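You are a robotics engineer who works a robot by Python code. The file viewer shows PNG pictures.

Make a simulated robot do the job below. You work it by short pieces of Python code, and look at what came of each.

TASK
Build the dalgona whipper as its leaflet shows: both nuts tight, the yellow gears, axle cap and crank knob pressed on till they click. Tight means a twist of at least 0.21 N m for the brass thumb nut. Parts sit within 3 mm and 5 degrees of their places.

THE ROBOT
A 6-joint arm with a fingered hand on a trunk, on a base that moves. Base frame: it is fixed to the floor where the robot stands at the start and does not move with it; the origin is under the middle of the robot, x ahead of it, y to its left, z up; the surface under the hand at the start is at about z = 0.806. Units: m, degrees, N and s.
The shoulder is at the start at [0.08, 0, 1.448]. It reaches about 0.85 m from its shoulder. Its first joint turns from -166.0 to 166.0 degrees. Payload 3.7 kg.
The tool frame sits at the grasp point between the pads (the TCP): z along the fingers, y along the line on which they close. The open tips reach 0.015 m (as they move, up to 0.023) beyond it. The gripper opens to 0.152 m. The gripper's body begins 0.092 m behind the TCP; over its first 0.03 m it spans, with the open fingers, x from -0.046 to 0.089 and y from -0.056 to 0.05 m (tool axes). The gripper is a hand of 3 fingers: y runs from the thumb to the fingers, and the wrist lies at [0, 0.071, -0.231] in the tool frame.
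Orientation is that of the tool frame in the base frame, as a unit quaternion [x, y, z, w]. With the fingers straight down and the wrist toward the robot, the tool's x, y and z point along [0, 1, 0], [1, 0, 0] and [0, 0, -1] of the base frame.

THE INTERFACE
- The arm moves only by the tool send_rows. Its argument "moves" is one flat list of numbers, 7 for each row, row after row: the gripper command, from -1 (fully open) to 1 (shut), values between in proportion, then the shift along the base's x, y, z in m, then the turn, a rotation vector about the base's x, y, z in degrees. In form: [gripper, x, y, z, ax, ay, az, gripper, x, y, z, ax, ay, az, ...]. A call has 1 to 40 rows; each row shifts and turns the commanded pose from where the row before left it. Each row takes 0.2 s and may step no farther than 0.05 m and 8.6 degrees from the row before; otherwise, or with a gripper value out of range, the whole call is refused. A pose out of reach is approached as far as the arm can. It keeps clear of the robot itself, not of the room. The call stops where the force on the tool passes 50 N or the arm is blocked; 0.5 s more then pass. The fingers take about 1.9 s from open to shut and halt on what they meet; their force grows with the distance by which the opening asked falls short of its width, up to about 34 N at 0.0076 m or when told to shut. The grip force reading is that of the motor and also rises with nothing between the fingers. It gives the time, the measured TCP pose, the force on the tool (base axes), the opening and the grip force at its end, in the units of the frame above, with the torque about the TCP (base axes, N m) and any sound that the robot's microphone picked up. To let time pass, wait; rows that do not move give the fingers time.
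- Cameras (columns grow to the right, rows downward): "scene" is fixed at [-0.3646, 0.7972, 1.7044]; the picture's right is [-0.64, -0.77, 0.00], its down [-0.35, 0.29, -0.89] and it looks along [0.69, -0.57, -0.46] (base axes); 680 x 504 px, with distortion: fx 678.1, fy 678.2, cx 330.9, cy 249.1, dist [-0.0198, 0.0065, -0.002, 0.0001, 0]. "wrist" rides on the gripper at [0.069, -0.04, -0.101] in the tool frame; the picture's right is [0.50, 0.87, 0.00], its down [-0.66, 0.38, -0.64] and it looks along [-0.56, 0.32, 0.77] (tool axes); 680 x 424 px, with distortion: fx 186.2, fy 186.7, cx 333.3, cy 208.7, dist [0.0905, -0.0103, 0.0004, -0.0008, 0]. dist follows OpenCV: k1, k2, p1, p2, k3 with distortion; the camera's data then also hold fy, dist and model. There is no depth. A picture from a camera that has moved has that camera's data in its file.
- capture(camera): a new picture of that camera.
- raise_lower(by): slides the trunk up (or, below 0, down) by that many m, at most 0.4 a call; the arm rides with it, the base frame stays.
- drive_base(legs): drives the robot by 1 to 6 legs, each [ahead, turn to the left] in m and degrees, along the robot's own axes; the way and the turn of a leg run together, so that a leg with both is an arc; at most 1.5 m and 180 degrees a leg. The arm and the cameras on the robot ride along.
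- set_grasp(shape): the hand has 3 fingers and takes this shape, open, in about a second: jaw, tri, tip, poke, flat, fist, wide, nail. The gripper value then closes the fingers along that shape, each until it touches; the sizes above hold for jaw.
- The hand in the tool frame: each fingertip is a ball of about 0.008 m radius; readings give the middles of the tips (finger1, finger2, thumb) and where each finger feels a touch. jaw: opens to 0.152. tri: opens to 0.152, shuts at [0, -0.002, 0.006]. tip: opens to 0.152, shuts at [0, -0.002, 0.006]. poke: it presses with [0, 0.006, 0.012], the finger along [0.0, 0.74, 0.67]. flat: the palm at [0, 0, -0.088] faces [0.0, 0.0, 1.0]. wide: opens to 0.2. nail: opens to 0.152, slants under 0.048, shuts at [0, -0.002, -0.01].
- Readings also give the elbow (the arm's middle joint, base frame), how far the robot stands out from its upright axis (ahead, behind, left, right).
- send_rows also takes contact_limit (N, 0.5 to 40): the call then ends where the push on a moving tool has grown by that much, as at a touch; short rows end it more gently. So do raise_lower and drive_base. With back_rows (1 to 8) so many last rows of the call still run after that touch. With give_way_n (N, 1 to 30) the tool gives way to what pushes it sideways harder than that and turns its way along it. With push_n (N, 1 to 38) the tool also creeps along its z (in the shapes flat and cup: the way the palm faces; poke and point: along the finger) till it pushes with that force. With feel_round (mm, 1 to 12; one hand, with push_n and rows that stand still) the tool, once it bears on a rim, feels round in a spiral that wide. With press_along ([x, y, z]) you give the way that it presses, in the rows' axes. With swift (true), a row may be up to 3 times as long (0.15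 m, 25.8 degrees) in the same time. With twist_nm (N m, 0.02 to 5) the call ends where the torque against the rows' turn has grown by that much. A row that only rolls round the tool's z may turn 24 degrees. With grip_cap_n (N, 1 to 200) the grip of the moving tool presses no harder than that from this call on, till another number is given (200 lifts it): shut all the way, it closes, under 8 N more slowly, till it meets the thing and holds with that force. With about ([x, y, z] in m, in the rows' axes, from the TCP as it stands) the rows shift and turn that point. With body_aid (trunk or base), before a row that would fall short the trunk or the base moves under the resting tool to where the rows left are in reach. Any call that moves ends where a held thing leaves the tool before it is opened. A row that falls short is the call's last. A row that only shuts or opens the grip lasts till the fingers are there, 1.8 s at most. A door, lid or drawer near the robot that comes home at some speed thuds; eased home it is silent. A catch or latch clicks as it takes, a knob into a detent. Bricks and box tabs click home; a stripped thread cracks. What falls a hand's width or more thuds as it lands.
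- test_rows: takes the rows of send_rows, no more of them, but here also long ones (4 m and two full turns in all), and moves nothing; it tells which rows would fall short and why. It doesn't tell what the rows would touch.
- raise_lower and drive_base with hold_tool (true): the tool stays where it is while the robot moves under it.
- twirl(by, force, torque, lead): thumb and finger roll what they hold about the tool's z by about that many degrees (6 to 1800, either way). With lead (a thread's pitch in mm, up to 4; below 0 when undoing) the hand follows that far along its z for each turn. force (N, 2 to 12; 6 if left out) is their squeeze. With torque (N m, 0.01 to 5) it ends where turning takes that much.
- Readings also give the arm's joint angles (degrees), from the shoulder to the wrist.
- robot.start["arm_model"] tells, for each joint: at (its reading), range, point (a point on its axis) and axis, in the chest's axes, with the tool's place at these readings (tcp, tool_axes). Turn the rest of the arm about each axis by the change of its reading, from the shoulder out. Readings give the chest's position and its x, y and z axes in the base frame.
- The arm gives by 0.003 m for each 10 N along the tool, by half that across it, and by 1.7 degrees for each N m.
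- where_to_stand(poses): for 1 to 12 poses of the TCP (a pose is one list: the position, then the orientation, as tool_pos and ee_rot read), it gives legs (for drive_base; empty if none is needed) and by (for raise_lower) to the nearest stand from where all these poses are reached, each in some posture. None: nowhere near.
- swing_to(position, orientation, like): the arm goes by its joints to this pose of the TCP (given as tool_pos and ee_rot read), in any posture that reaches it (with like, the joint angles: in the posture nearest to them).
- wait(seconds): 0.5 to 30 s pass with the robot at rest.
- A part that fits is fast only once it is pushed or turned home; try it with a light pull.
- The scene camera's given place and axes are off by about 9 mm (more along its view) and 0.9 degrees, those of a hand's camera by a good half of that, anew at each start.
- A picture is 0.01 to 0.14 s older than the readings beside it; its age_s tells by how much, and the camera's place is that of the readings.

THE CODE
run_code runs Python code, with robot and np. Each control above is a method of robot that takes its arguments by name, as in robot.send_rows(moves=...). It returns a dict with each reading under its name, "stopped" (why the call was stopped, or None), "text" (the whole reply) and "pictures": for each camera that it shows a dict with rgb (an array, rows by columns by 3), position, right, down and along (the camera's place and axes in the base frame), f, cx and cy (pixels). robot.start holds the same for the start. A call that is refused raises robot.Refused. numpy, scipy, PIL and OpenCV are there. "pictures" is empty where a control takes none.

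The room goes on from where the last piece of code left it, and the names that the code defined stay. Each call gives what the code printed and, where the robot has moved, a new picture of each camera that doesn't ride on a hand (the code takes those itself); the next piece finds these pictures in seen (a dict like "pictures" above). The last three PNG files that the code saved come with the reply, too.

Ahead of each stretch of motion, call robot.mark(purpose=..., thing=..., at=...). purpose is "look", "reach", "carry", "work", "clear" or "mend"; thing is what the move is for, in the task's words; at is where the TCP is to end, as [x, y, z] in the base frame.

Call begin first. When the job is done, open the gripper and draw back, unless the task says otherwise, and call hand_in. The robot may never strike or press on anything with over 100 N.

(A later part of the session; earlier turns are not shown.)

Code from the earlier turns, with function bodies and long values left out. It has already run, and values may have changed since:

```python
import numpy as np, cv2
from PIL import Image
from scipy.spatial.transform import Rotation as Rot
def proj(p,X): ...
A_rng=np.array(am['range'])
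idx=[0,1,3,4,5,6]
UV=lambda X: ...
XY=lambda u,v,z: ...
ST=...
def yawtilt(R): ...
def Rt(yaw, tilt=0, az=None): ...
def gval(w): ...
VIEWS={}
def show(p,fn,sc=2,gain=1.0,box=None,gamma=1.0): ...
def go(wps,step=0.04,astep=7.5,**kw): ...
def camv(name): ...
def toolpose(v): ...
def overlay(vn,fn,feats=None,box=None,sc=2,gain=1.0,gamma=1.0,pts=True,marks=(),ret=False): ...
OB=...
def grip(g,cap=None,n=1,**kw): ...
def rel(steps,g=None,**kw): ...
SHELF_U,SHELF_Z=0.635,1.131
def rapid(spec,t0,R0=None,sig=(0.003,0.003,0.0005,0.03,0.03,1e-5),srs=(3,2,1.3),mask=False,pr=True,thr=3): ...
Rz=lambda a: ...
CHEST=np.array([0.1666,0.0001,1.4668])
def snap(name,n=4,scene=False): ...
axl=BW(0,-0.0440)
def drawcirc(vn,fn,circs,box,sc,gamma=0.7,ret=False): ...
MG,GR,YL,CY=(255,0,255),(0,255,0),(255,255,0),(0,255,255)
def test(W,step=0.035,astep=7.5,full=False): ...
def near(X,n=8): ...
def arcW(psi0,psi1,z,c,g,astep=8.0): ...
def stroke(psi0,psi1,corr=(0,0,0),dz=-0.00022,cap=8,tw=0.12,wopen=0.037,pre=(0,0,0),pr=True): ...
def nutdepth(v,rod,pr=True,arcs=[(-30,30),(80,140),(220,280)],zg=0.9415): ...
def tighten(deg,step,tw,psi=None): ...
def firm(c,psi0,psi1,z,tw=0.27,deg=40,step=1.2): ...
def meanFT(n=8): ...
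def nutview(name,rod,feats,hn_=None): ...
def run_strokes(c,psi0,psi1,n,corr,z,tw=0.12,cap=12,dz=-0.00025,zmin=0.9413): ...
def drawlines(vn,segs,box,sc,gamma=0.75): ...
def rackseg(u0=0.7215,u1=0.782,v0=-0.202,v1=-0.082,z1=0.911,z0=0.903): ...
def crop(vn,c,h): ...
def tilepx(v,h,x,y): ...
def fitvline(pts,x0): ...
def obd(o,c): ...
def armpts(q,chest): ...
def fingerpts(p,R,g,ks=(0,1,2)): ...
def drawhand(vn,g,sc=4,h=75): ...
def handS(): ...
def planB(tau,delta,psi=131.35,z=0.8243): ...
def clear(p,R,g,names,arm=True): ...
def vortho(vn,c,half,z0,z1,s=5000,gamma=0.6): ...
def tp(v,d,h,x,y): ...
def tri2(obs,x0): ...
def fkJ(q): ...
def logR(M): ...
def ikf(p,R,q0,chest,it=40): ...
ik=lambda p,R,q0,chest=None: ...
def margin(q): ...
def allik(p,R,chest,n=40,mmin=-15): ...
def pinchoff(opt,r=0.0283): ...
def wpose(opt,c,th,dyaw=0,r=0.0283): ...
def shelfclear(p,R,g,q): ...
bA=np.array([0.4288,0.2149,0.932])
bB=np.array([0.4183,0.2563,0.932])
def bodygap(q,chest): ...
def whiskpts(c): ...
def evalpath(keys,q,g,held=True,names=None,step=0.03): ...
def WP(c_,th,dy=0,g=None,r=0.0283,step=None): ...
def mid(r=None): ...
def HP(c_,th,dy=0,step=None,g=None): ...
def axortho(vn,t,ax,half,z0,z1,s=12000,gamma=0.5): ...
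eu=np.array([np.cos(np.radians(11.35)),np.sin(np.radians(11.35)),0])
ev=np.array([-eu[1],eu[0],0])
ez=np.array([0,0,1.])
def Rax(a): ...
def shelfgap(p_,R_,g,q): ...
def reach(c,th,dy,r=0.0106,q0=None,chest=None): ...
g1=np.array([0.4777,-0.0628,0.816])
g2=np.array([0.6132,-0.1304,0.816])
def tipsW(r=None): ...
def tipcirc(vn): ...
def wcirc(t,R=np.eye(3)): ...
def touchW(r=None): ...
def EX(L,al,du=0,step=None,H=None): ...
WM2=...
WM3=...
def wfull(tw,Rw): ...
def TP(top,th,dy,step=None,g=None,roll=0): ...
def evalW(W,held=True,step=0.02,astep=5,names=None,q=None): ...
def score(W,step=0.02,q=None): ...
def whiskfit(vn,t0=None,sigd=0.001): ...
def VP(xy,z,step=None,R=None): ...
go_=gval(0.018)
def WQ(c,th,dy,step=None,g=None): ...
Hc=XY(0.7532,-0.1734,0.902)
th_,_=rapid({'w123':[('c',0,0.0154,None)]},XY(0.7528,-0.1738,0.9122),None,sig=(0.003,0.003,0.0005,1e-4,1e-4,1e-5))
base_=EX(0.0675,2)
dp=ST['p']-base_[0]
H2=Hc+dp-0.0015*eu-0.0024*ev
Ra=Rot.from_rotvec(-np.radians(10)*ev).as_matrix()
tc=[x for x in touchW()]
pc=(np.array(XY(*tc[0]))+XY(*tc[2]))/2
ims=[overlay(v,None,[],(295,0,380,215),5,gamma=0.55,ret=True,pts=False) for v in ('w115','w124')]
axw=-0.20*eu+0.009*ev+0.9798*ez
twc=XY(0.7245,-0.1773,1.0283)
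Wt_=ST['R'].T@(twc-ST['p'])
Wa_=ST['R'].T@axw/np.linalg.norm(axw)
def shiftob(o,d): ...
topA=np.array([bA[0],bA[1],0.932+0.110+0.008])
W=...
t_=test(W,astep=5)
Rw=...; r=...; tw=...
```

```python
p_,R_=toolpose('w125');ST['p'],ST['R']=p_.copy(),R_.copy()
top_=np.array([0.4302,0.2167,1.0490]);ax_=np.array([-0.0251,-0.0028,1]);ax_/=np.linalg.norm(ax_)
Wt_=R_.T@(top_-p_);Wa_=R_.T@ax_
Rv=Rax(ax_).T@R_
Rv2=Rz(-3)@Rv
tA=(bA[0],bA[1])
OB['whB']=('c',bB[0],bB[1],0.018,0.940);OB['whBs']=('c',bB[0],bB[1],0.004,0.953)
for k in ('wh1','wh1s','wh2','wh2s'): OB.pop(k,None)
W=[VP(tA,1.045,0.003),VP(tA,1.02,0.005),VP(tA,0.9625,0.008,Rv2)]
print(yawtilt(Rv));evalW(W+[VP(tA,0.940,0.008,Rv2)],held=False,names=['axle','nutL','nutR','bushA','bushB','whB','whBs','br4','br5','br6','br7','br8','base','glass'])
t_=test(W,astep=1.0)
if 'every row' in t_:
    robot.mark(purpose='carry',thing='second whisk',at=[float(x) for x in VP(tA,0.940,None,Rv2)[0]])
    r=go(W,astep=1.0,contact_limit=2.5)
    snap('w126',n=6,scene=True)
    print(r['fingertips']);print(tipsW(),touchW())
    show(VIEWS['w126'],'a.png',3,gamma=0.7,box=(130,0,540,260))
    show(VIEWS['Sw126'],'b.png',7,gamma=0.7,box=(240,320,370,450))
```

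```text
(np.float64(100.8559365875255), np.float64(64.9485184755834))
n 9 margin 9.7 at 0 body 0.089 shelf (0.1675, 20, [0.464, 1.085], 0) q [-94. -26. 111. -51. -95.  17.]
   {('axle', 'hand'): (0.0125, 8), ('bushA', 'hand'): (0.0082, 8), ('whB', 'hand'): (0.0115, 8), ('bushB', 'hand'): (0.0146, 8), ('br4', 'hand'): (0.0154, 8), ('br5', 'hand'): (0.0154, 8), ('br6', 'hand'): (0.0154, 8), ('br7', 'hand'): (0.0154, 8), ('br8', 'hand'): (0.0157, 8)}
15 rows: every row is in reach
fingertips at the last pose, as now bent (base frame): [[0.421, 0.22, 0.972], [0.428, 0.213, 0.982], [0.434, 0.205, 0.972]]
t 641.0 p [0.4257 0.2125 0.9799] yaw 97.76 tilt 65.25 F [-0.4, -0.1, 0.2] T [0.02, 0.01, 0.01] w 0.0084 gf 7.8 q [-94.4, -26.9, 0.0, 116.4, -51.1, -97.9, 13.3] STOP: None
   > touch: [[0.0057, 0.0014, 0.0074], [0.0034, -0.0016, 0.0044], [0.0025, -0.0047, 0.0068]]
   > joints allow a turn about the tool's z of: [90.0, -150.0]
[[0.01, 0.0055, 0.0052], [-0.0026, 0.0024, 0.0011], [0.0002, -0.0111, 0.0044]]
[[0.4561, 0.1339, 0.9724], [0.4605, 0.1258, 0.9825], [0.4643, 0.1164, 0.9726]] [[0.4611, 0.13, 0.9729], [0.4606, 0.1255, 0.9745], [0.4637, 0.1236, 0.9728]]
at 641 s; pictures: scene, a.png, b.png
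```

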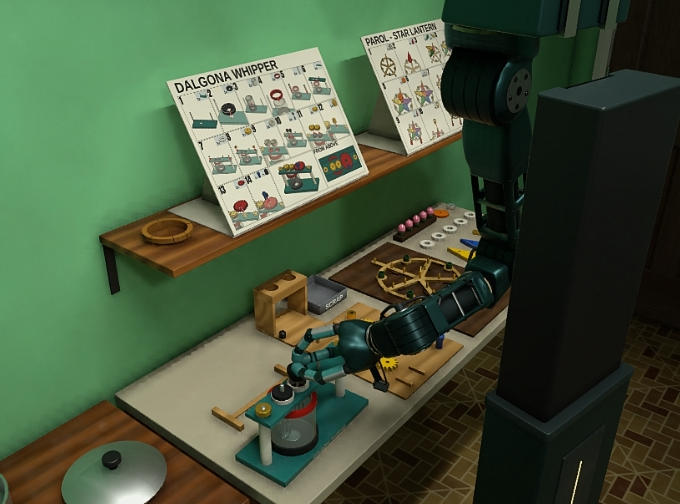

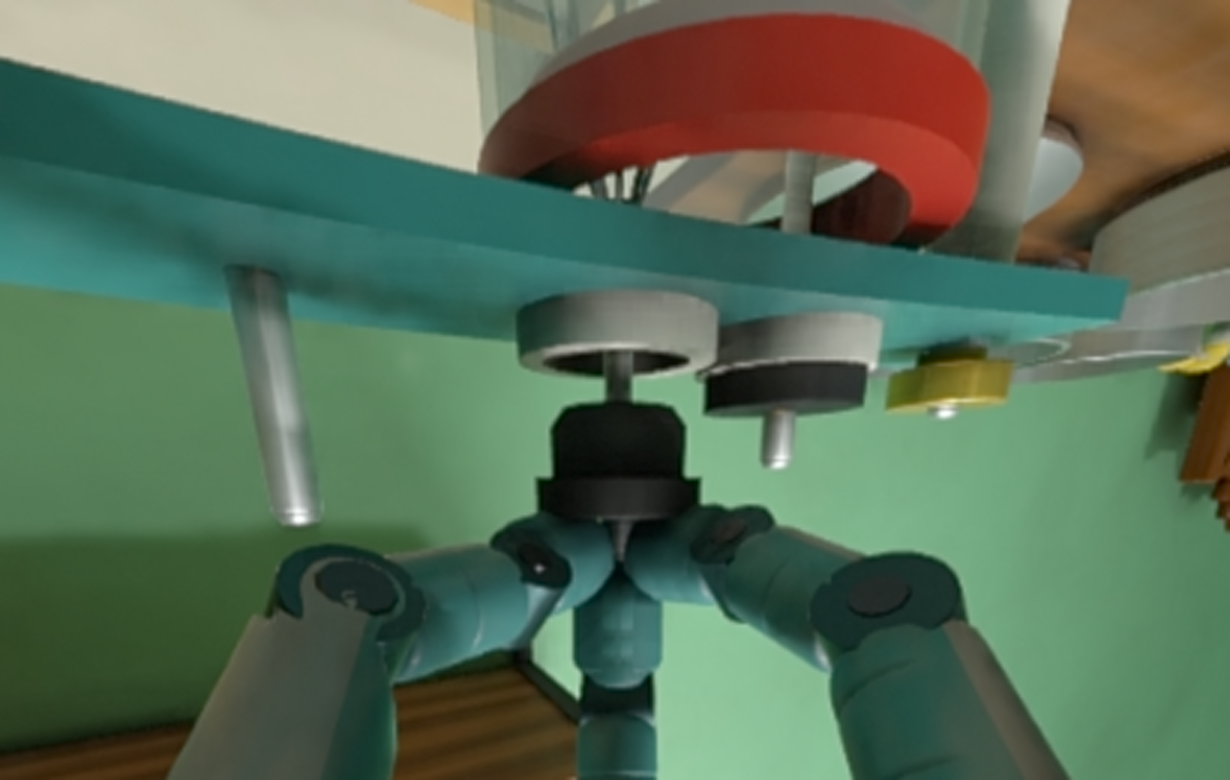

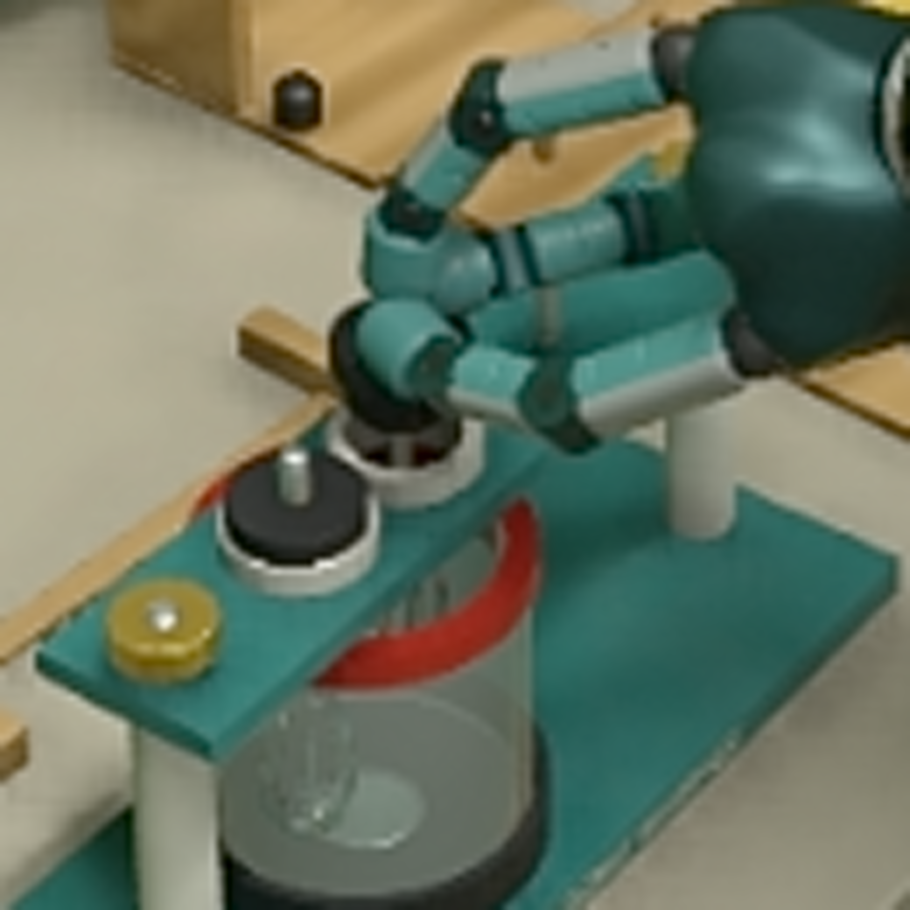

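```python
ef=np.array([np.cos(np.radians(38)),np.sin(np.radians(38)),0])
st=[-0.001*ef-0.003*ez]+[-0.003*ez]*5+[-0.002*ez]*2+[-0.001*ez]*3
r=rel([list(s) for s in st],contact_limit=3)
snap('w127',n=4,scene=True)
print(r['fingertips']);print(tipsW(),touchW(),'disc top by tool',ST['p']+ST['R']@Wt_)
show(VIEWS['w127'],'a.png',5,gamma=0.6,box=(190,100,450,240))
```

```text
t 643.6 p [0.4242 0.2107 0.9581] yaw 97.76 tilt 65.25 F [1.1, 0.1, 1.7] T [-0.01, -0.01, 0.0] w 0.0081 gf 7.6 q [-95.1, -26.3, 0.0, 111.1, -50.6, -95.5, 17.4] STOP: stopped in row 11: the force on the tool changed by as much as was asked; the commanded pose now lies on the row's line, as far along as the tool got
   > touch: [[0.0065, 0.0012, 0.0073], [0.0019, -0.0009, 0.0055], [0.0019, -0.0052, 0.0067]]
   > joints allow a turn about the tool's z of: [90.0, -150.0]
   > stopped in row 11: the force on the tool changed by as much as was asked; the commanded pose now lies on the row's line, as far along as the tool got
[[0.01, 0.0055, 0.0052], [-0.0034, 0.0013, 0.0027], [0.0002, -0.0111, 0.0044]]
[[0.4544, 0.1331, 0.9497], [0.4607, 0.1246, 0.9592], [0.4626, 0.1157, 0.9499]] [[0.4589, 0.1293, 0.9495], [0.4605, 0.1254, 0.9529], [0.4623, 0.1222, 0.9504]] disc top by tool [0.4271 0.214  0.9403]
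at 644 s; pictures: scene, a.png
```

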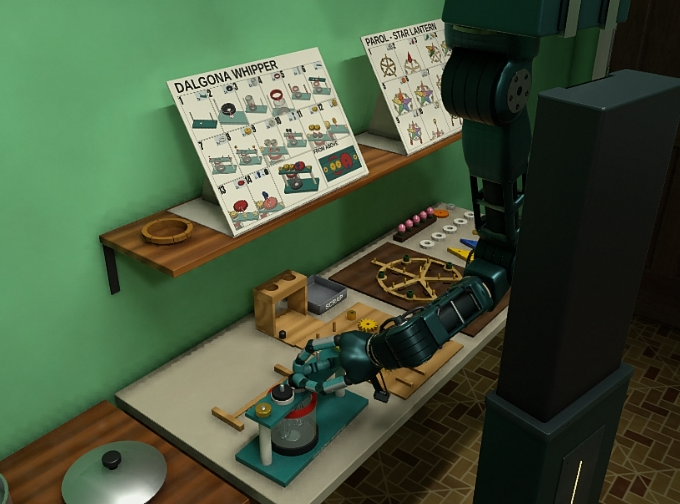

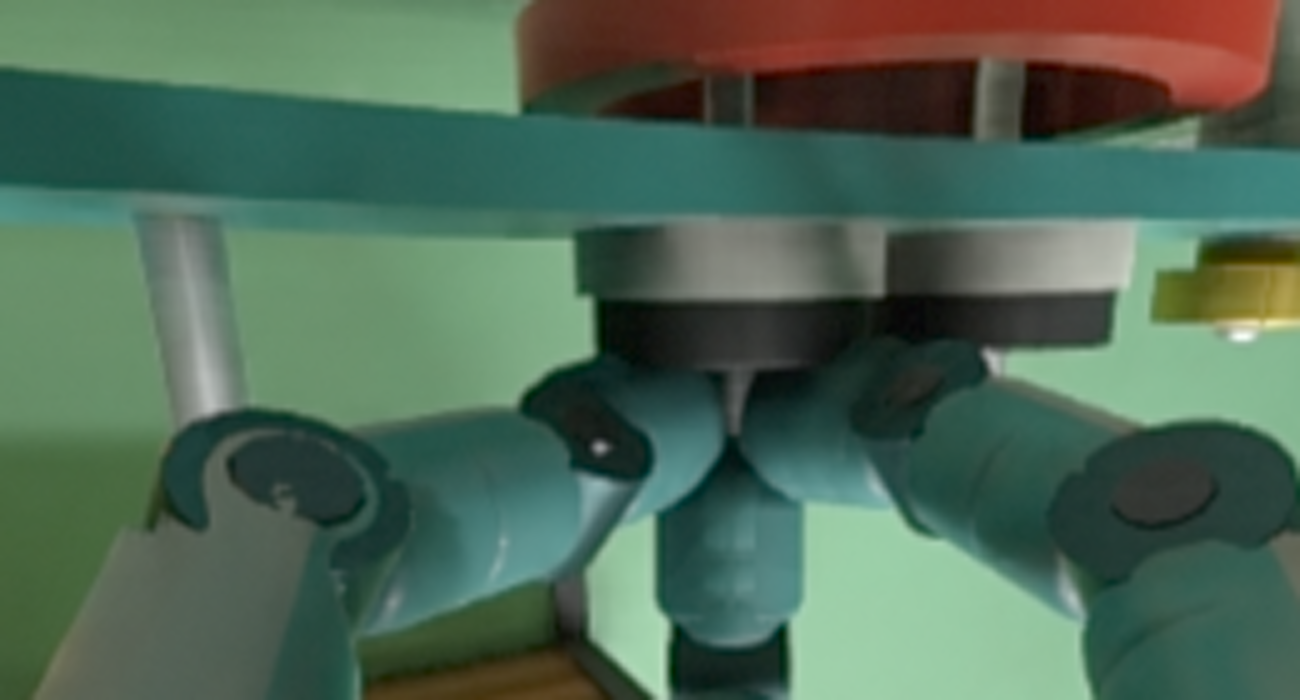

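```python
def orthoXY(vn,c,h,s=8000,gamma=0.8,R=None,raw=False):
    """top view about c; picture up = +x, left = +y (or of frame R)"""
    q=camv(vn);a=np.arange(h,-h,-1/s);Yg,Xg=np.meshgrid(a,a);L=np.stack([Xg,Yg,0*Xg],-1).reshape(-1,3)
    P=np.array(c)+(L if R is None else L@R.T);uv=proj(q,P).reshape(Xg.shape+(2,)).astype(np.float32)
    im=cv2.remap(VIEWS[vn]['rgb'].astype(np.float32),uv[...,0],uv[...,1],cv2.INTER_CUBIC)
    if raw: return im
    im=(255*np.clip(im/255,0,1)**gamma).astype(np.uint8).copy();n=im.shape[0]
    cv2.drawMarker(im,(n//2,n//2),(255,0,255),0,9,1);cv2.putText(im,vn,(4,16),0,0.5,(255,255,255),1)
    return im
ims=[orthoXY(v,g1,0.03,7000) for v in ('w55','w58','w54')]+[orthoXY(v,g2,0.03,7000) for v in ('w28','w29','w91')]
for im in ims:
    n=im.shape[0]
    for rr in (0.004,0.01725,0.021,0.0245): cv2.circle(im,(n//2,n//2),int(rr*7000),(0,255,255),1)
Image.fromarray(np.vstack([np.hstack(ims[:3]),np.hstack(ims[3:])])).save('a.png')
rg=np.array([0.5608,-0.0287,0.8165]);vs=near(rg,12);print(vs)
ims=[orthoXY(v,rg,0.055,3100) for v in vs[:12]]
Image.fromarray(np.vstack([np.hstack(ims[i:i+4]) for i in (0,4,8)])).save('b.png')
```

```text
['w97', 'w98', 'w96', 'w55', 'w58', 'w61', 'w54', 'w57', 'w60', 'w56', 'w22', 'w53']
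at 644 s; pictures: a.png, b.png
```

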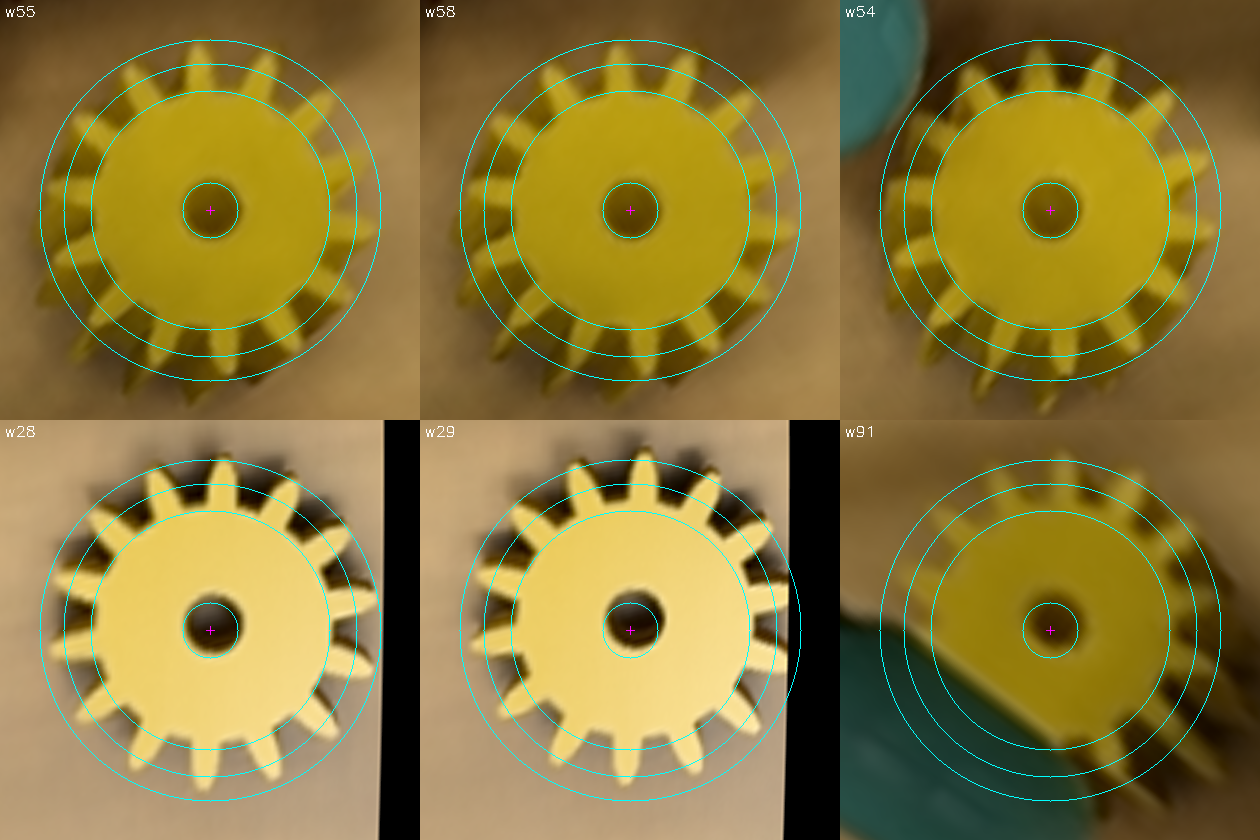

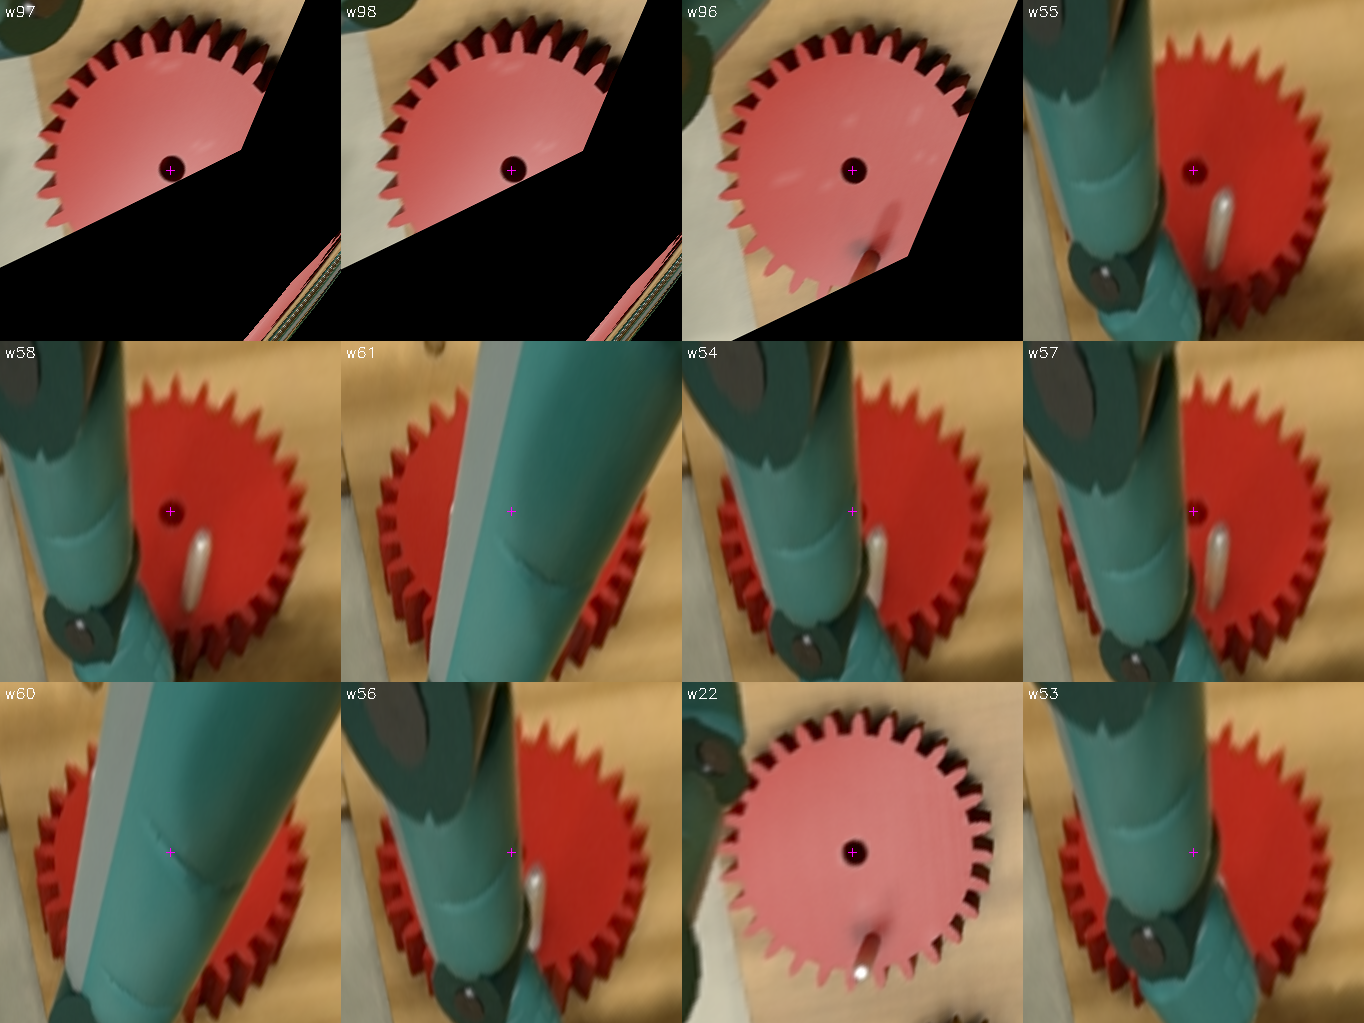

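```python
def gearoutline(N,rp,dense=False):
    prof=np.array([[-0.0038,0.00185],[-0.001,0.0018],[0.0012,0.00125],[0.003,0.0006]])
    P=[];T=[]
    for k in range(N):
        a=2*np.pi*k/N;d=np.array([np.cos(a),np.sin(a),0]);n=np.array([-np.sin(a),np.cos(a),0])
        for sg in (1,-1):
            for x in ((-0.0022,-0.0006,0.001) if not dense else np.linspace(-0.0038,0.003,8)):
                h=np.interp(x,prof[:,0],prof[:,1]);dh=(np.interp(x+1e-4,prof[:,0],prof[:,1])-h)/1e-4
                P.append(d*(rp+x)+n*sg*h);t=d+n*sg*dh;T.append(t/np.linalg.norm(t))
        b=a+np.pi/N;P.append((rp-0.0039)*np.array([np.cos(b),np.sin(b),0]));T.append(np.array([-np.sin(b),np.cos(b),0]))
    return np.array(P),np.array(T)
YG=[('p',)+gearoutline(14,0.021),('c',0,0.0042,None)]
RG=[('p',)+gearoutline(28,0.042),('c',0,0.0042,None)]
def phase(vn,c,N,rp,R=None):
    q=camv(vn);an=np.radians(np.arange(0,360,1.));z=0
    for r_ in (rp-0.002,rp-0.001,rp,rp+0.001):
        L=np.c_[r_*np.cos(an),r_*np.sin(an),0*an];uv=proj(q,np.array(c)+(L if R is None else L@R.T)).astype(np.float32)
        v=cv2.remap(VIEWS[vn]['rgb'].astype(np.float32),uv[None,:,0],uv[None,:,1],cv2.INTER_LINEAR)[0]
        s=(v[:,0]+v[:,1])/2-v[:,2] if N==14 else v[:,0]
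        z=z+(s*np.exp(1j*N*an)).sum()
    return np.degrees(np.angle(z))/N
def drawgear(vn,t,R,N,rp,h,s,extra=()):
    im=orthoXY(vn,t,h,s);P=gearoutline(N,rp,True)[0]@R.T
    for x in list(P)+list(extra): cv2.circle(im,(int(round((h-x[1])*s)),int(round((h-x[0])*s))),1,(255,0,255),-1)
    cv2.circle(im,(int(h*s),int(h*s)),int(0.0042*s),(0,255,255),1)
    return im
ims=[]
GF={}
for nm,c,vs,N,rp,M in (('g1',g1,('w55','w58','w54'),14,0.021,YG),('g2',g2,('w28','w29','w91'),14,0.021,YG),('rg',rg,('w22','w96','w97'),28,0.042,RG)):
    ph=[phase(v,c,N,rp) for v in vs];print(nm,np.round(ph,1))
    t,R=rapid({v:M for v in vs},c,Rz(ph[0]),sig=(0.002,0.002,0.002,1e-4,1e-4,0.05),srs=(1.5,1.2,1));GF[nm]=(t,R)
    ims+=[drawgear(v,t,R,N,rp,0.03 if N==14 else 0.06,7000 if N==14 else 3500) for v in vs]
Image.fromarray(np.vstack([np.hstack(ims[i:i+3]) for i in (0,3,6)])).save('a.png')
def ikreach(p,R,q0):
    q,e=ikf(np.array(p),R,q0.copy(),CHEST);return (round(float(margin(q))) if e<0.05 else -99),round(float(bodygap(q,CHEST)),3),q[idx].round(0).astype(int).tolist()
print(ST['q'],idx,A_rng)
```

```text
g1 [5.3 5.3 5.2]
fit [ 0.4779 -0.063   0.816 ] axis [-0. -0.  1.] yaw 5.20 sd [0.29 0.18 0.38 0.1  0.1  2.6 ] [('w55', 'p', 97, 0.13), ('w55', 'c', 48, 0.09), ('w58', 'p', 98, 0.14), ('w58', 'c', 48, 0.06), ('w54', 'p', 98, 0.16), ('w54', 'c', 48, 0.05)]
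g2 [-4.  -4.2 -2.9]
fit [ 0.6145 -0.131   0.8158] axis [-0.  0.  1.] yaw -3.62 sd [0.05 0.04 0.12 0.1  0.1  2.45] [('w28', 'p', 98, 0.45), ('w28', 'c', 48, 0.47), ('w29', 'p', 94, 0.27), ('w29', 'c', 48, 0.27), ('w91', 'p', 77, 0.24), ('w91', 'c', 48, 0.23)]
rg [-2.1 -1.9 -2. ]
fit [ 0.5605 -0.0287  0.8156] axis [0. 0. 1.] yaw -1.69 sd [0.11 0.07 0.13 0.1  0.1  0.94] [('w22', 'p', 189, 0.37), ('w22', 'c', 48, 0.33), ('w96', 'p', 125, 0.29), ('w96', 'c', 48, 0.16), ('w97', 'p', 87, 0.31), ('w97', 'c', 39, 0.2)]
[-95.1 -26.3   0.  111.1 -50.6 -95.5  17.4] [0, 1, 3, 4, 5, 6] [[-164.  164.]
 [ -66.  124.]
 [   0.    0.]
 [   2.  147.]
 [-164.  164.]
 [-115.   55.]
 [-172.  172.]]
at 644 s; pictures: a.png
```

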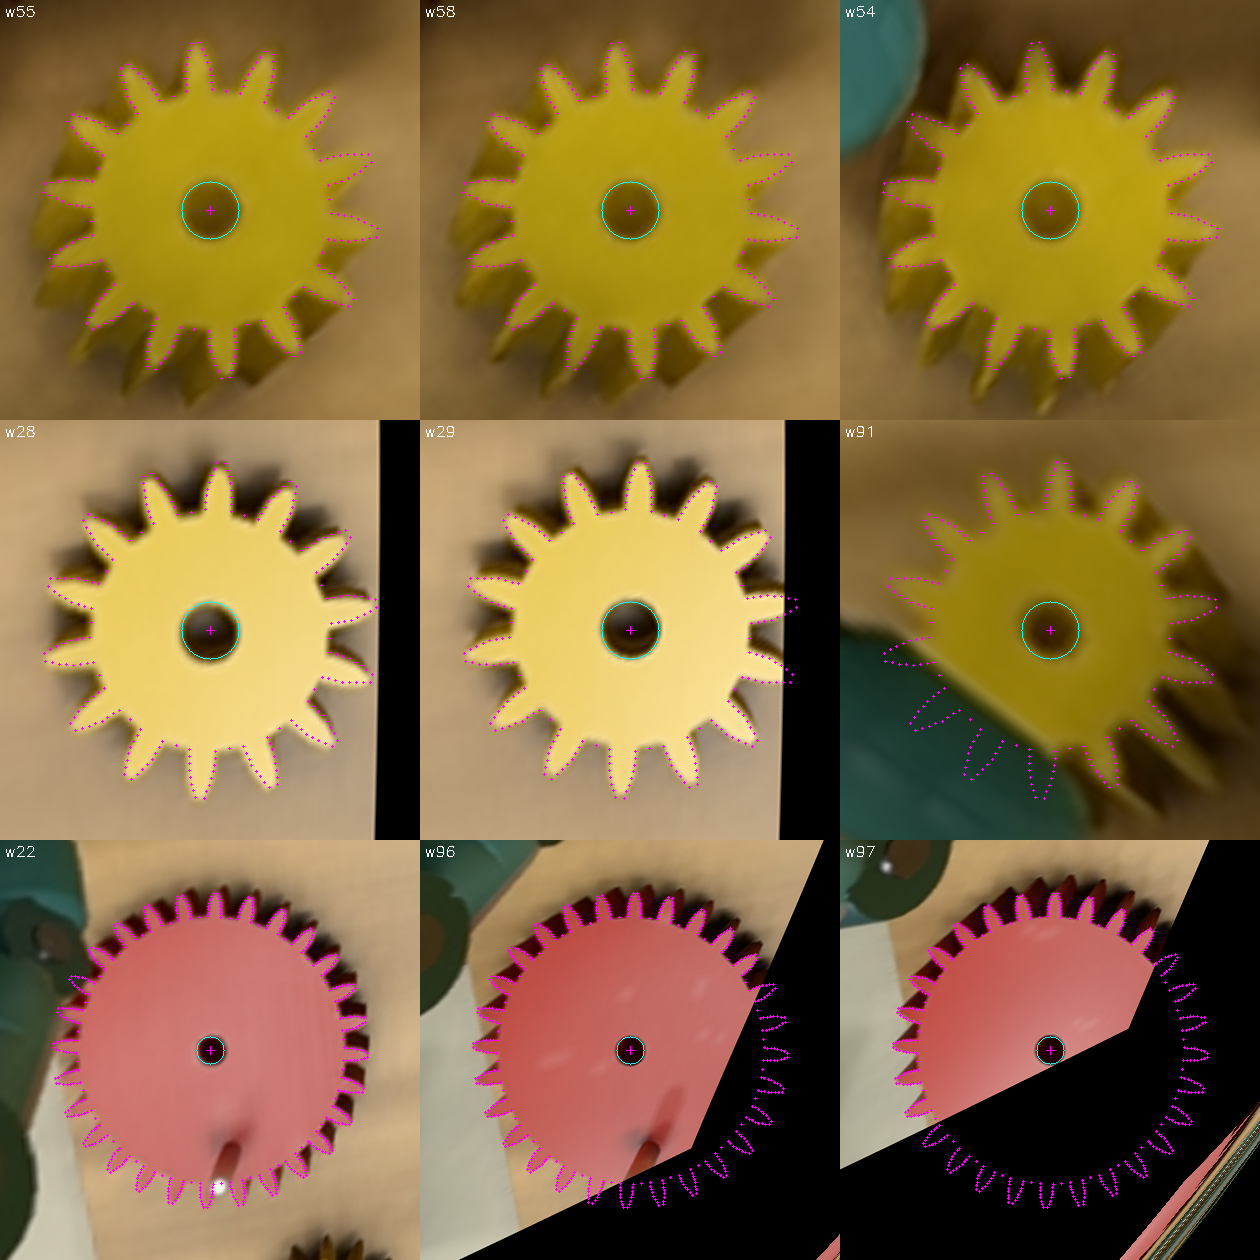

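```python
g1=GF['g1'][0].copy();g2=GF['g2'][0].copy();rg=GF['rg'][0].copy()
print(VIEWS['w101']['q'],VIEWS['w55']['q'],VIEWS['w91']['q'])
places={'yg1':(g1[0],g1[1],0.823),'yg2':(g2[0],g2[1],0.823),'rg':(rg[0],rg[1],0.823),'sp':(0.655,-0.125,0.823),'knob':(0.4516,-0.1986,0.84),'A':(bA[0],bA[1],0.957),'A+':(bA[0],bA[1],0.98),'B':(bB[0],bB[1],0.957),'B+':(bB[0],bB[1],0.98),'axle':(axl[0],axl[1],0.945),'axle+':(axl[0],axl[1],0.99)}
for nm,p in places.items():
    q0=np.array(VIEWS['w101']['q'] if p[2]>0.9 else VIEWS['w55']['q'],float);out=[]
    pc=175 if p[2]>0.9 else 100
    res={}
    for seq in (range(pc,pc+45,10),range(pc,pc-85,-10)):
        q=q0.copy()
        for ps in seq:
            q,e=ikf(np.array(p),Rt(ps),q,CHEST);res[ps]=('%d'%margin(q) if e<0.05 else 'X')+('b' if bodygap(q,CHEST)<0.02 else '')
    print(nm,' '.join('%d:%s'%(k,res[k]) for k in sorted(res)))
```

```text
[ -68.4   -4.9    0.   119.5  -38.8  -93.8 -117.1] [  13.7   -8.     0.    94.7  -10.9 -109.3  -26.6] [  22.7   -0.1    0.    88.1  -30.1  -60.  -128.7]
yg1 20:-1 30:0 40:4 50:8 60:12 70:18 80:23 90:29 100:36 110:43 120:50 130:48b 140:39b
yg2 20:X 30:21 40:22 50:23 60:26 70:30 80:35 90:41 100:46 110:53 120:54 130:41 140:27
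rg 20:1 30:3 40:5 50:8 60:12 70:16 80:21 90:27 100:33 110:39 120:46 130:52 140:47
sp 20:X 30:X 40:X 50:X 60:X 70:27 80:37 90:43 100:49 110:53 120:57 130:46 140:32
knob 20:6 30:11 40:16 50:21 60:27 70:34 80:41 90:48 100:48 110:35 120:20 130:2 140:-15
A 95:-23 105:-18 115:-13 125:-8 135:-2 145:3 155:9 165:15 175:21 185:26 195:24 205:22 215:10
A+ 95:-26 105:-22 115:-17 125:-11 135:-6 145:0 155:5 165:11 175:17 185:22 195:20 205:19 215:9
B 95:-23 105:-19 115:-15 125:-10 135:-5 145:0 155:6 165:12 175:18 185:24 195:30 205:28 215:17
B+ 95:-27 105:-23 115:-19 125:-13 135:-8 145:-2 155:2 165:8 175:14 185:20 195:25 205:24 215:16
axle 95:-17 105:-12 115:-6 125:-1 135:4 145:11 155:17 165:24 175:23 185:22 195:21 205:10 215:-3
axle+ 95:-24 105:-19 115:-13 125:-8 135:-2 145:3 155:9 165:15 175:15 185:14 195:13 205:7 215:-4
at 644 s; pictures: none, as the robot has not moved
```

```python
import time
OB['whA']=('c',bA[0],bA[1],0.018,0.940);OB['whAs']=('c',bA[0],bA[1],0.004,0.953)
for k in ('spL','spR','blkL','blkR'): print(k,OB[k])
def bez(ctrl,n):
    """Bezier through control rows (any width)"""
    ctrl=np.array(ctrl,float);s=np.linspace(0,1,n+1)[:,None];m=len(ctrl)-1
    from math import comb
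    return sum(comb(m,i)*s**i*(1-s)**(m-i)*ctrl[i] for i in range(m+1))
def curveW(pa,Ra,ga,pb,Rb,gb,mids,n=14):
    """mids: rows of [x,y,z, s(rotation share), ox,oy,oz (deg)]"""
    rv=Rot.from_matrix(Rb@Ra.T).as_rotvec()
    C=[list(pa)+[0,0,0,0]]+[list(m) for m in mids]+[list(pb)+[1,0,0,0]];B=bez(C,n);out=[]
    for i,b in enumerate(B[1:]):
        R=Rot.from_rotvec(np.radians(b[4:7])).as_matrix()@Rot.from_rotvec(rv*b[3]).as_matrix()@Ra
        out.append((b[:3],R,ga+(gb-ga)*min(1,(i+1)/n*1.4)))
    return out
def pathinfo(W,q,p_start,names,held=None,skipend=0,skipstart=0):
    mm=99;bg=1;sg=1;L=0;oc=(1,None,0);pp=p_start;dq=0;J=0
    for i,w in enumerate(W):
        p_,R_,g_=w[:3];q0=q;q,e=ikf(p_,R_,q,CHEST);mm=min(mm,margin(q) if e<0.05 else -50);bg=min(bg,bodygap(q,CHEST));L+=np.linalg.norm(p_-pp);pp=p_;dq=max(dq,np.abs(q-q0).max());J+=np.abs(q-q0).max()
        S=fingerpts(p_,R_,g_)[::2]+armpts(q,CHEST)+([(p_+R_@np.array(c_),r_) for c_,r_ in held] if held else [])
        X=np.array([s[0] for s in S]);rr=np.array([s[1] for s in S]);u=X@eu;v=X@ev
        sg=min(sg,(np.sqrt(np.maximum(SHELF_U-u,0)**2+np.maximum(v-0.25,0)**2+np.maximum(SHELF_Z-X[:,2],0)**2)-rr).min())
        if skipstart<=i<len(W)-skipend:
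            for nm in names:
                o=OB[nm]
                if o[0]=='c':
                    d=(np.hypot(np.maximum(np.hypot(X[:,0]-o[1],X[:,1]-o[2])-o[3],0),np.maximum(X[:,2]-o[4],0))-rr).min()
                else: d=min(obd(o,x)-r_ for x,r_ in S if x[2]-r_<0.96) if (X[:,2]-rr).min()<0.96 else 1
                if d<oc[0]: oc=(round(float(d),4),nm,i)
    return dict(m=round(float(mm),1),body=round(float(bg),3),shelf=round(float(sg),3),ob=oc,L=round(float(L),3),dq=round(float(dq),1),J=round(float(J)),q=q)
def optcurve(pa,Ra,ga,pb,Rb,gb,mids,q,names,held=None,iters=150,n=12,free=None,want=(10,0.035,0.02,0.015),seed=0,**kw):
    rng=np.random.default_rng(seed);mids=np.array(mids,float)
    def cost(m):
        I=pathinfo(curveW(pa,Ra,ga,pb,Rb,gb,m,n),q.copy(),np.array(pa),names,held,**kw)
        return I['L']+0.02*max(0,want[0]-I['m'])+8*max(0,want[1]-I['body'])+10*max(0,want[2]-I['shelf'])+15*max(0,want[3]-I['ob'][0])+0.0005*I['J']+0.0006*np.abs(m[:,4:]).sum(),I
    best,I=cost(mids);sc=np.tile([0.015,0.015,0.015,0.06,3,3,5],(len(mids),1))*(1 if free is None else np.array(free));t0=time.time()
    for k in range(iters):
        m=mids+rng.normal(size=mids.shape)*sc*(rng.random(mids.shape)<0.35)*(1.3-k/iters);c,J=cost(m)
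        if c<best: best,I,mids=c,J,m
        if time.time()-t0>50: break
    print('cost %.3f'%best,{k:v for k,v in I.items() if k!='q'},I['q'][idx].round(0),'iters',k+1);return mids
NAMES=[n for n in OB if OB[n][0]=='c' and n not in ('spL','spR','rodL','rodR')];print(NAMES)
pa=ST['p']+[0,0,0.028];Ra=ST['R'].copy();pb=np.array([g1[0],g1[1],0.842]);Rb=Rt(108.2)
gw=gval(0.054)
qa=ikf(pa,Ra,ST['q'].copy(),CHEST)[0]
mids=optcurve(pa,Ra,go_,pb,Rb,gw,[[0.46,0.22,1.04,0.1,0,0,0],[0.60,0.10,1.02,0.6,0,0,0],[0.49,-0.06,0.90,1,0,0,0]],qa,NAMES)
print(mids.round(3))
```

```text
spL ('c', np.float64(0.4035970094337458), np.float64(0.3078401702802898), 0.01, 0.9165)
spR ('c', np.float64(0.4630722284658012), np.float64(0.08587205851174887), 0.01, 0.9165)
blkL ('b', 0.555, 0.645, 0.171, 0.187, 0.8147)
blkR ('b', 0.555, 0.645, -0.008, 0.006, 0.8147)
['knob', 'holder', 'cap', 'glass', 'peg1', 'peg2', 'br0', 'br1', 'br2', 'br3', 'br4', 'br5', 'br6', 'br7', 'br8', 'br9', 'br10', 'br11', 'axle', 'yg1', 'yg2', 'rg', 'nutR', 'nutL', 'bushA', 'bushB', 'whB', 'whBs', 'whA', 'whAs']
cost 0.529 {'m': 10.9, 'body': 0.035, 'shelf': 0.101, 'ob': (0.0131, 'yg1', 11), 'L': 0.386, 'dq': 15.7, 'J': 131} [  -1.  -14.  100.  -39.  -76. -101.] iters 150
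[[  0.478   0.203   1.007   0.084  -5.914   4.42  -11.59 ]
 [  0.594   0.085   1.016   0.682   7.065  -4.564 -31.174]
 [  0.503  -0.063   0.891   1.136  -2.541   4.851   8.855]]
at 644 s; pictures: none, as the robot has not moved
```

```python
p1=ST['p'].copy();R1=ST['R'].copy()
W0=[(p1+[0,0,0.002],R1,go_,0.003),(p1+[0,0,0.006],R1,go_,0.004),(p1+[0,0,0.028],R1,go_,0.012)]
Wc=curveW(pa,Ra,go_,pb,Rb,gw,mids,17)
print({k:v for k,v in pathinfo(Wc,qa.copy(),pa,NAMES,skipend=1).items() if k!='q'})
t_=test(W0+Wc,step=0.048,astep=8.3)
if 'every row' in t_:
    robot.mark(purpose='clear',thing='second whisk',at=[float(x) for x in pa])
    r=go(W0)
    snap('w128',n=3,scene=False);print(tipsW(),touchW())
    show(VIEWS['w128'],'a.png',4,gamma=0.6,box=(180,50,480,230))
    if not r.get('touch') and r['stopped'] is None:
        robot.mark(purpose='reach',thing='yellow gear',at=[float(x) for x in pb])
        r=go(Wc,step=0.048,astep=8.3)
        snap('w129',n=5,scene=True)
        show(VIEWS['w129'],'b.png',2,gamma=0.7)
        show(VIEWS['Sw129'],'c.png',6,gamma=0.8,box=(220,325,390,480))
```

```text
{'m': 10.8, 'body': 0.035, 'shelf': 0.101, 'ob': (0.0135, 'axle', 0), 'L': 0.386, 'dq': 11.1, 'J': 131}
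21 rows: every row is in reach
fingertips at the last pose, as now bent (base frame): [[0.469, -0.062, 0.837], [0.481, -0.061, 0.84], [0.482, -0.074, 0.837]]
t 644.9 p [0.4228 0.2085 0.9848] yaw 97.89 tilt 64.97 F [0.5, 0.9, -0.5] T [-0.03, -0.02, -0.01] w 0.0168 gf 0.0 q [-94.9, -27.5, 0.0, 118.1, -51.1, -98.9, 12.7] STOP: None
   > joints allow a turn about the tool's z of: [90.0, -140.0]
[[0.4515, 0.1354, 0.9746], [0.4669, 0.1272, 0.9964], [0.4646, 0.1089, 0.9745]] []
t 648.9 p [ 0.4799 -0.0615  0.8423] yaw 108.53 tilt 0.36 F [-0.1, 0.1, -0.6] T [0.0, 0.03, -0.03] w 0.0526 gf 0.1 q [-1.9, -14.0, 0.0, 99.7, -39.7, -76.1, -99.9] STOP: None
   > joints allow a turn about the tool's z of: [70.0, -50.0]
at 649 s; pictures: scene, a.png, b.png, c.png
```

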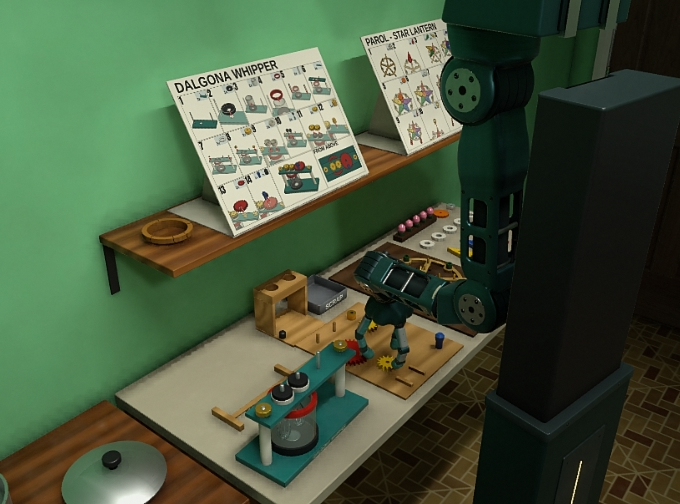

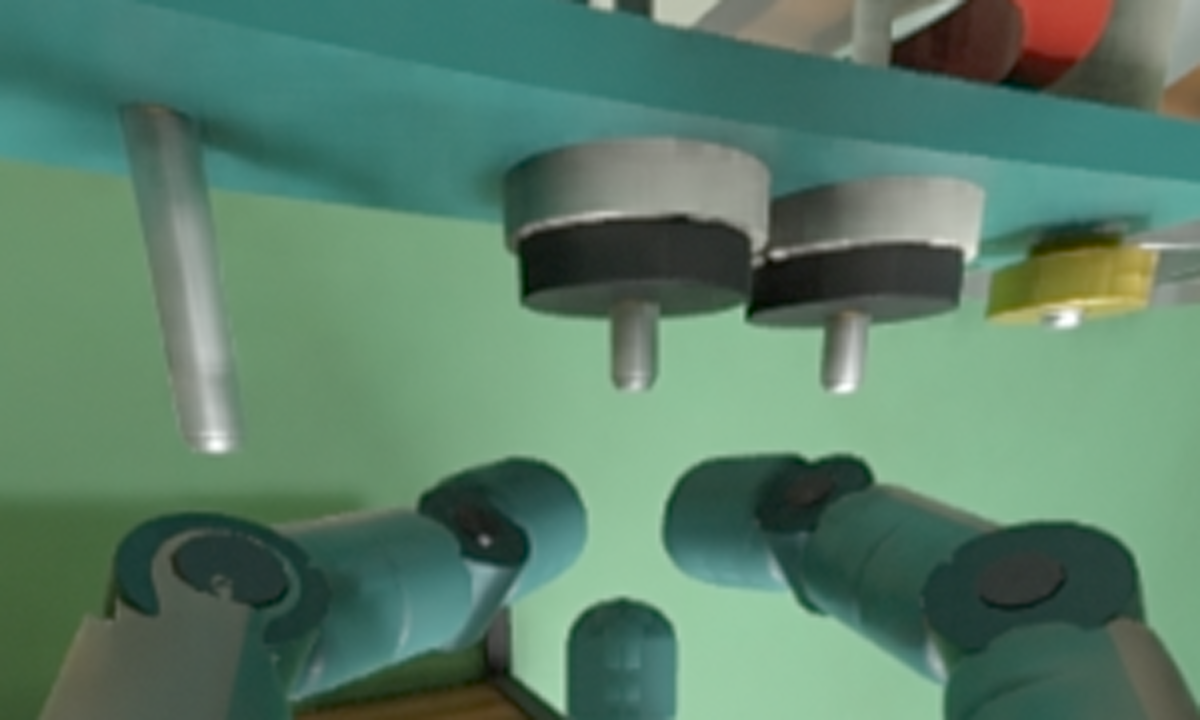

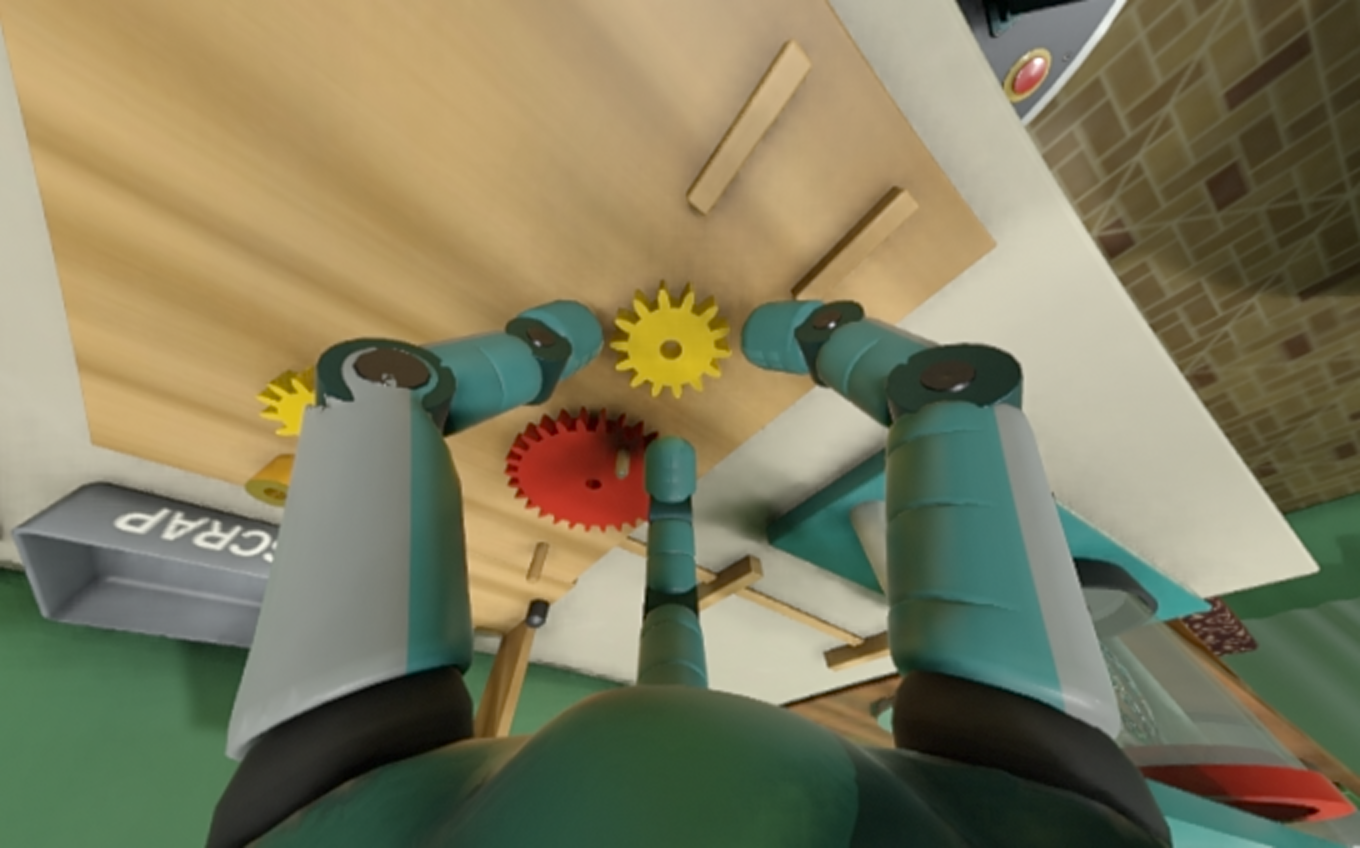

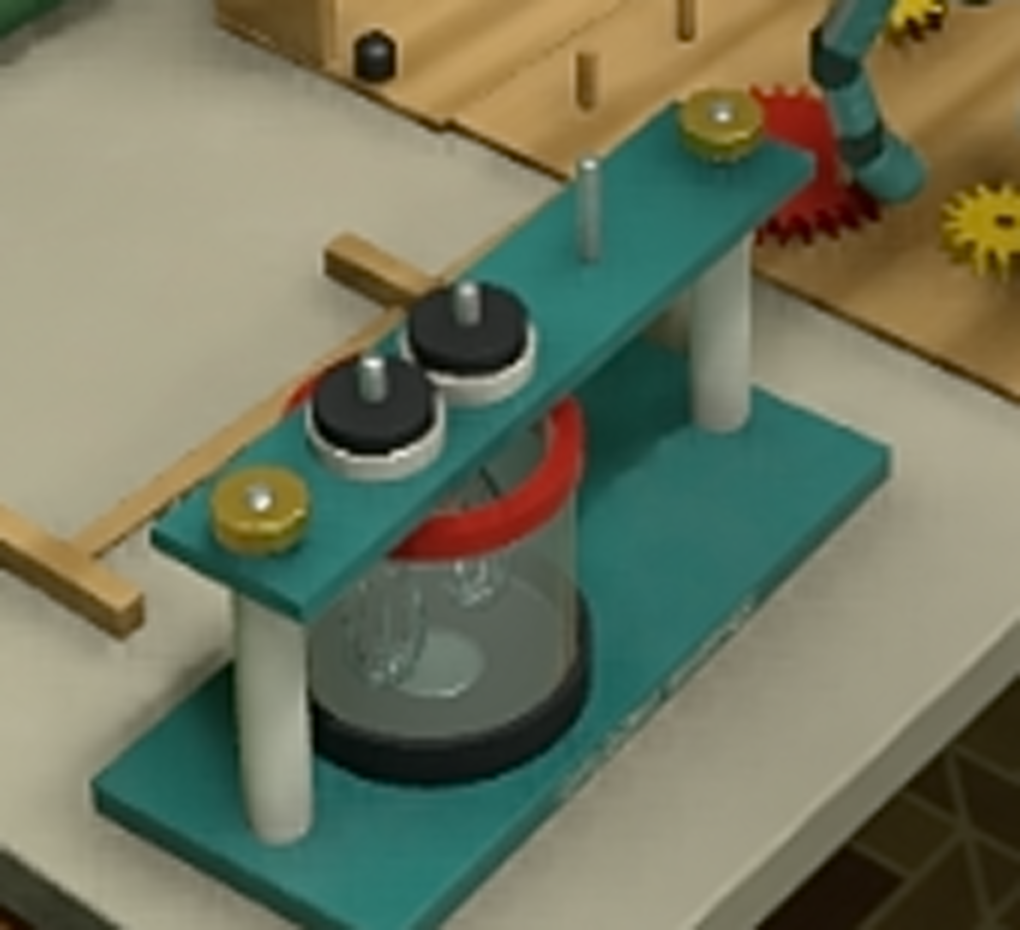

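```python
t,R=rapid({'w129':YG},g1,GF['g1'][1],sig=(0.003,0.003,0.0004,1e-4,1e-4,0.05),srs=(3,1.5,1))
print(phase('w129',t,14,0.021),ST['p'],yawtilt(ST['R']))
pg=np.array([t[0],t[1],0.8228]);Rg=Rt(108.2)
d=pg-ST['p'];print(d)
robot.mark(purpose='reach',thing='yellow gear',at=[float(x) for x in pg])
W=[(pg+[0,0,0.011],Rg,gw,0.005),(pg+[0,0,0.002],Rg,gw,0.005),(pg,Rg,gw,0.001)]
r=go(W,contact_limit=4)
if abs(ST['p'][2]-0.8228)<0.002:
    r=grip(1,cap=14,n=2)
snap('w130',n=5)
print(tipsW(),touchW())
t2,R2=rapid({'w130':YG},t,R,sig=(0.003,0.003,0.0004,0.02,0.02,0.05),srs=(3,1.5,1));print(ST['R'].T@(t2-ST['p']))
Image.fromarray(drawgear('w130',t2,R2,14,0.021,0.045,9000)).save('a.png')
show(VIEWS['w130'],'b.png',5,gamma=0.7,box=(230,120,440,270))
```

```text
fit [ 0.4777 -0.0631  0.816 ] axis [-0. -0.  1.] yaw 5.24 sd [0.16 0.18 0.38 0.1  0.1  4.3 ] [('w129', 'p', 98, 0.16), ('w129', 'c', 48, 0.04)]
5.228076458612923 [ 0.4794 -0.0609  0.8424] (np.float64(108.40439673620126), np.float64(0.3251891408002219))
[-0.0017 -0.0022 -0.0196]
t 650.5 p [ 0.4762 -0.0637  0.8223] yaw 107.83 tilt 0.26 F [0.0, 0.5, 0.3] T [0.01, 0.01, -0.02] w 0.0526 gf 0.0 q [-0.8, -13.2, 0.0, 94.7, -40.0, -72.7, -97.9] STOP: None
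   > joints allow a turn about the tool's z of: [80.0, -50.0]
t 651.9 p [ 0.477  -0.0638  0.8243] yaw 107.72 tilt 0.16 F [-0.5, 0.0, 4.7] T [-0.06, -0.07, 0.0] w 0.0377 gf 14.0 q [-0.8, -13.3, 0.0, 95.0, -40.0, -72.8, -97.9] STOP: None
   > mean force: [-0.32, -0.13, 1.25]
   > touch: [[0.0172, 0.0128, 0.0101], [-0.0223, 0.0128, 0.0084], [-0.0026, -0.0197, 0.0097]]
   > joints allow a turn about the tool's z of: [80.0, -50.0]
   tips [[0.0217, 0.0122, 0.0045], [-0.0246, 0.0142, 0.0052], [0.0, -0.0205, 0.0039]]
[[0.4325, -0.147, 0.8191], [0.4783, -0.1398, 0.8184], [0.4577, -0.1771, 0.8197]] [[0.4369, -0.1459, 0.8135], [0.4761, -0.1415, 0.8152], [0.4602, -0.176, 0.8139]]
fit [ 0.4774 -0.0631  0.816 ] axis [0.0034 0.0052 1.    ] yaw 7.47 sd [ 0.19  0.22  0.38 13.9  14.04  6.53] [('w130', 'p', 52, 0.6), ('w130', 'c', 20, 0.23)]
[-0.0003  0.0009  0.0076]
at 652 s; pictures: scene, a.png, b.png
```

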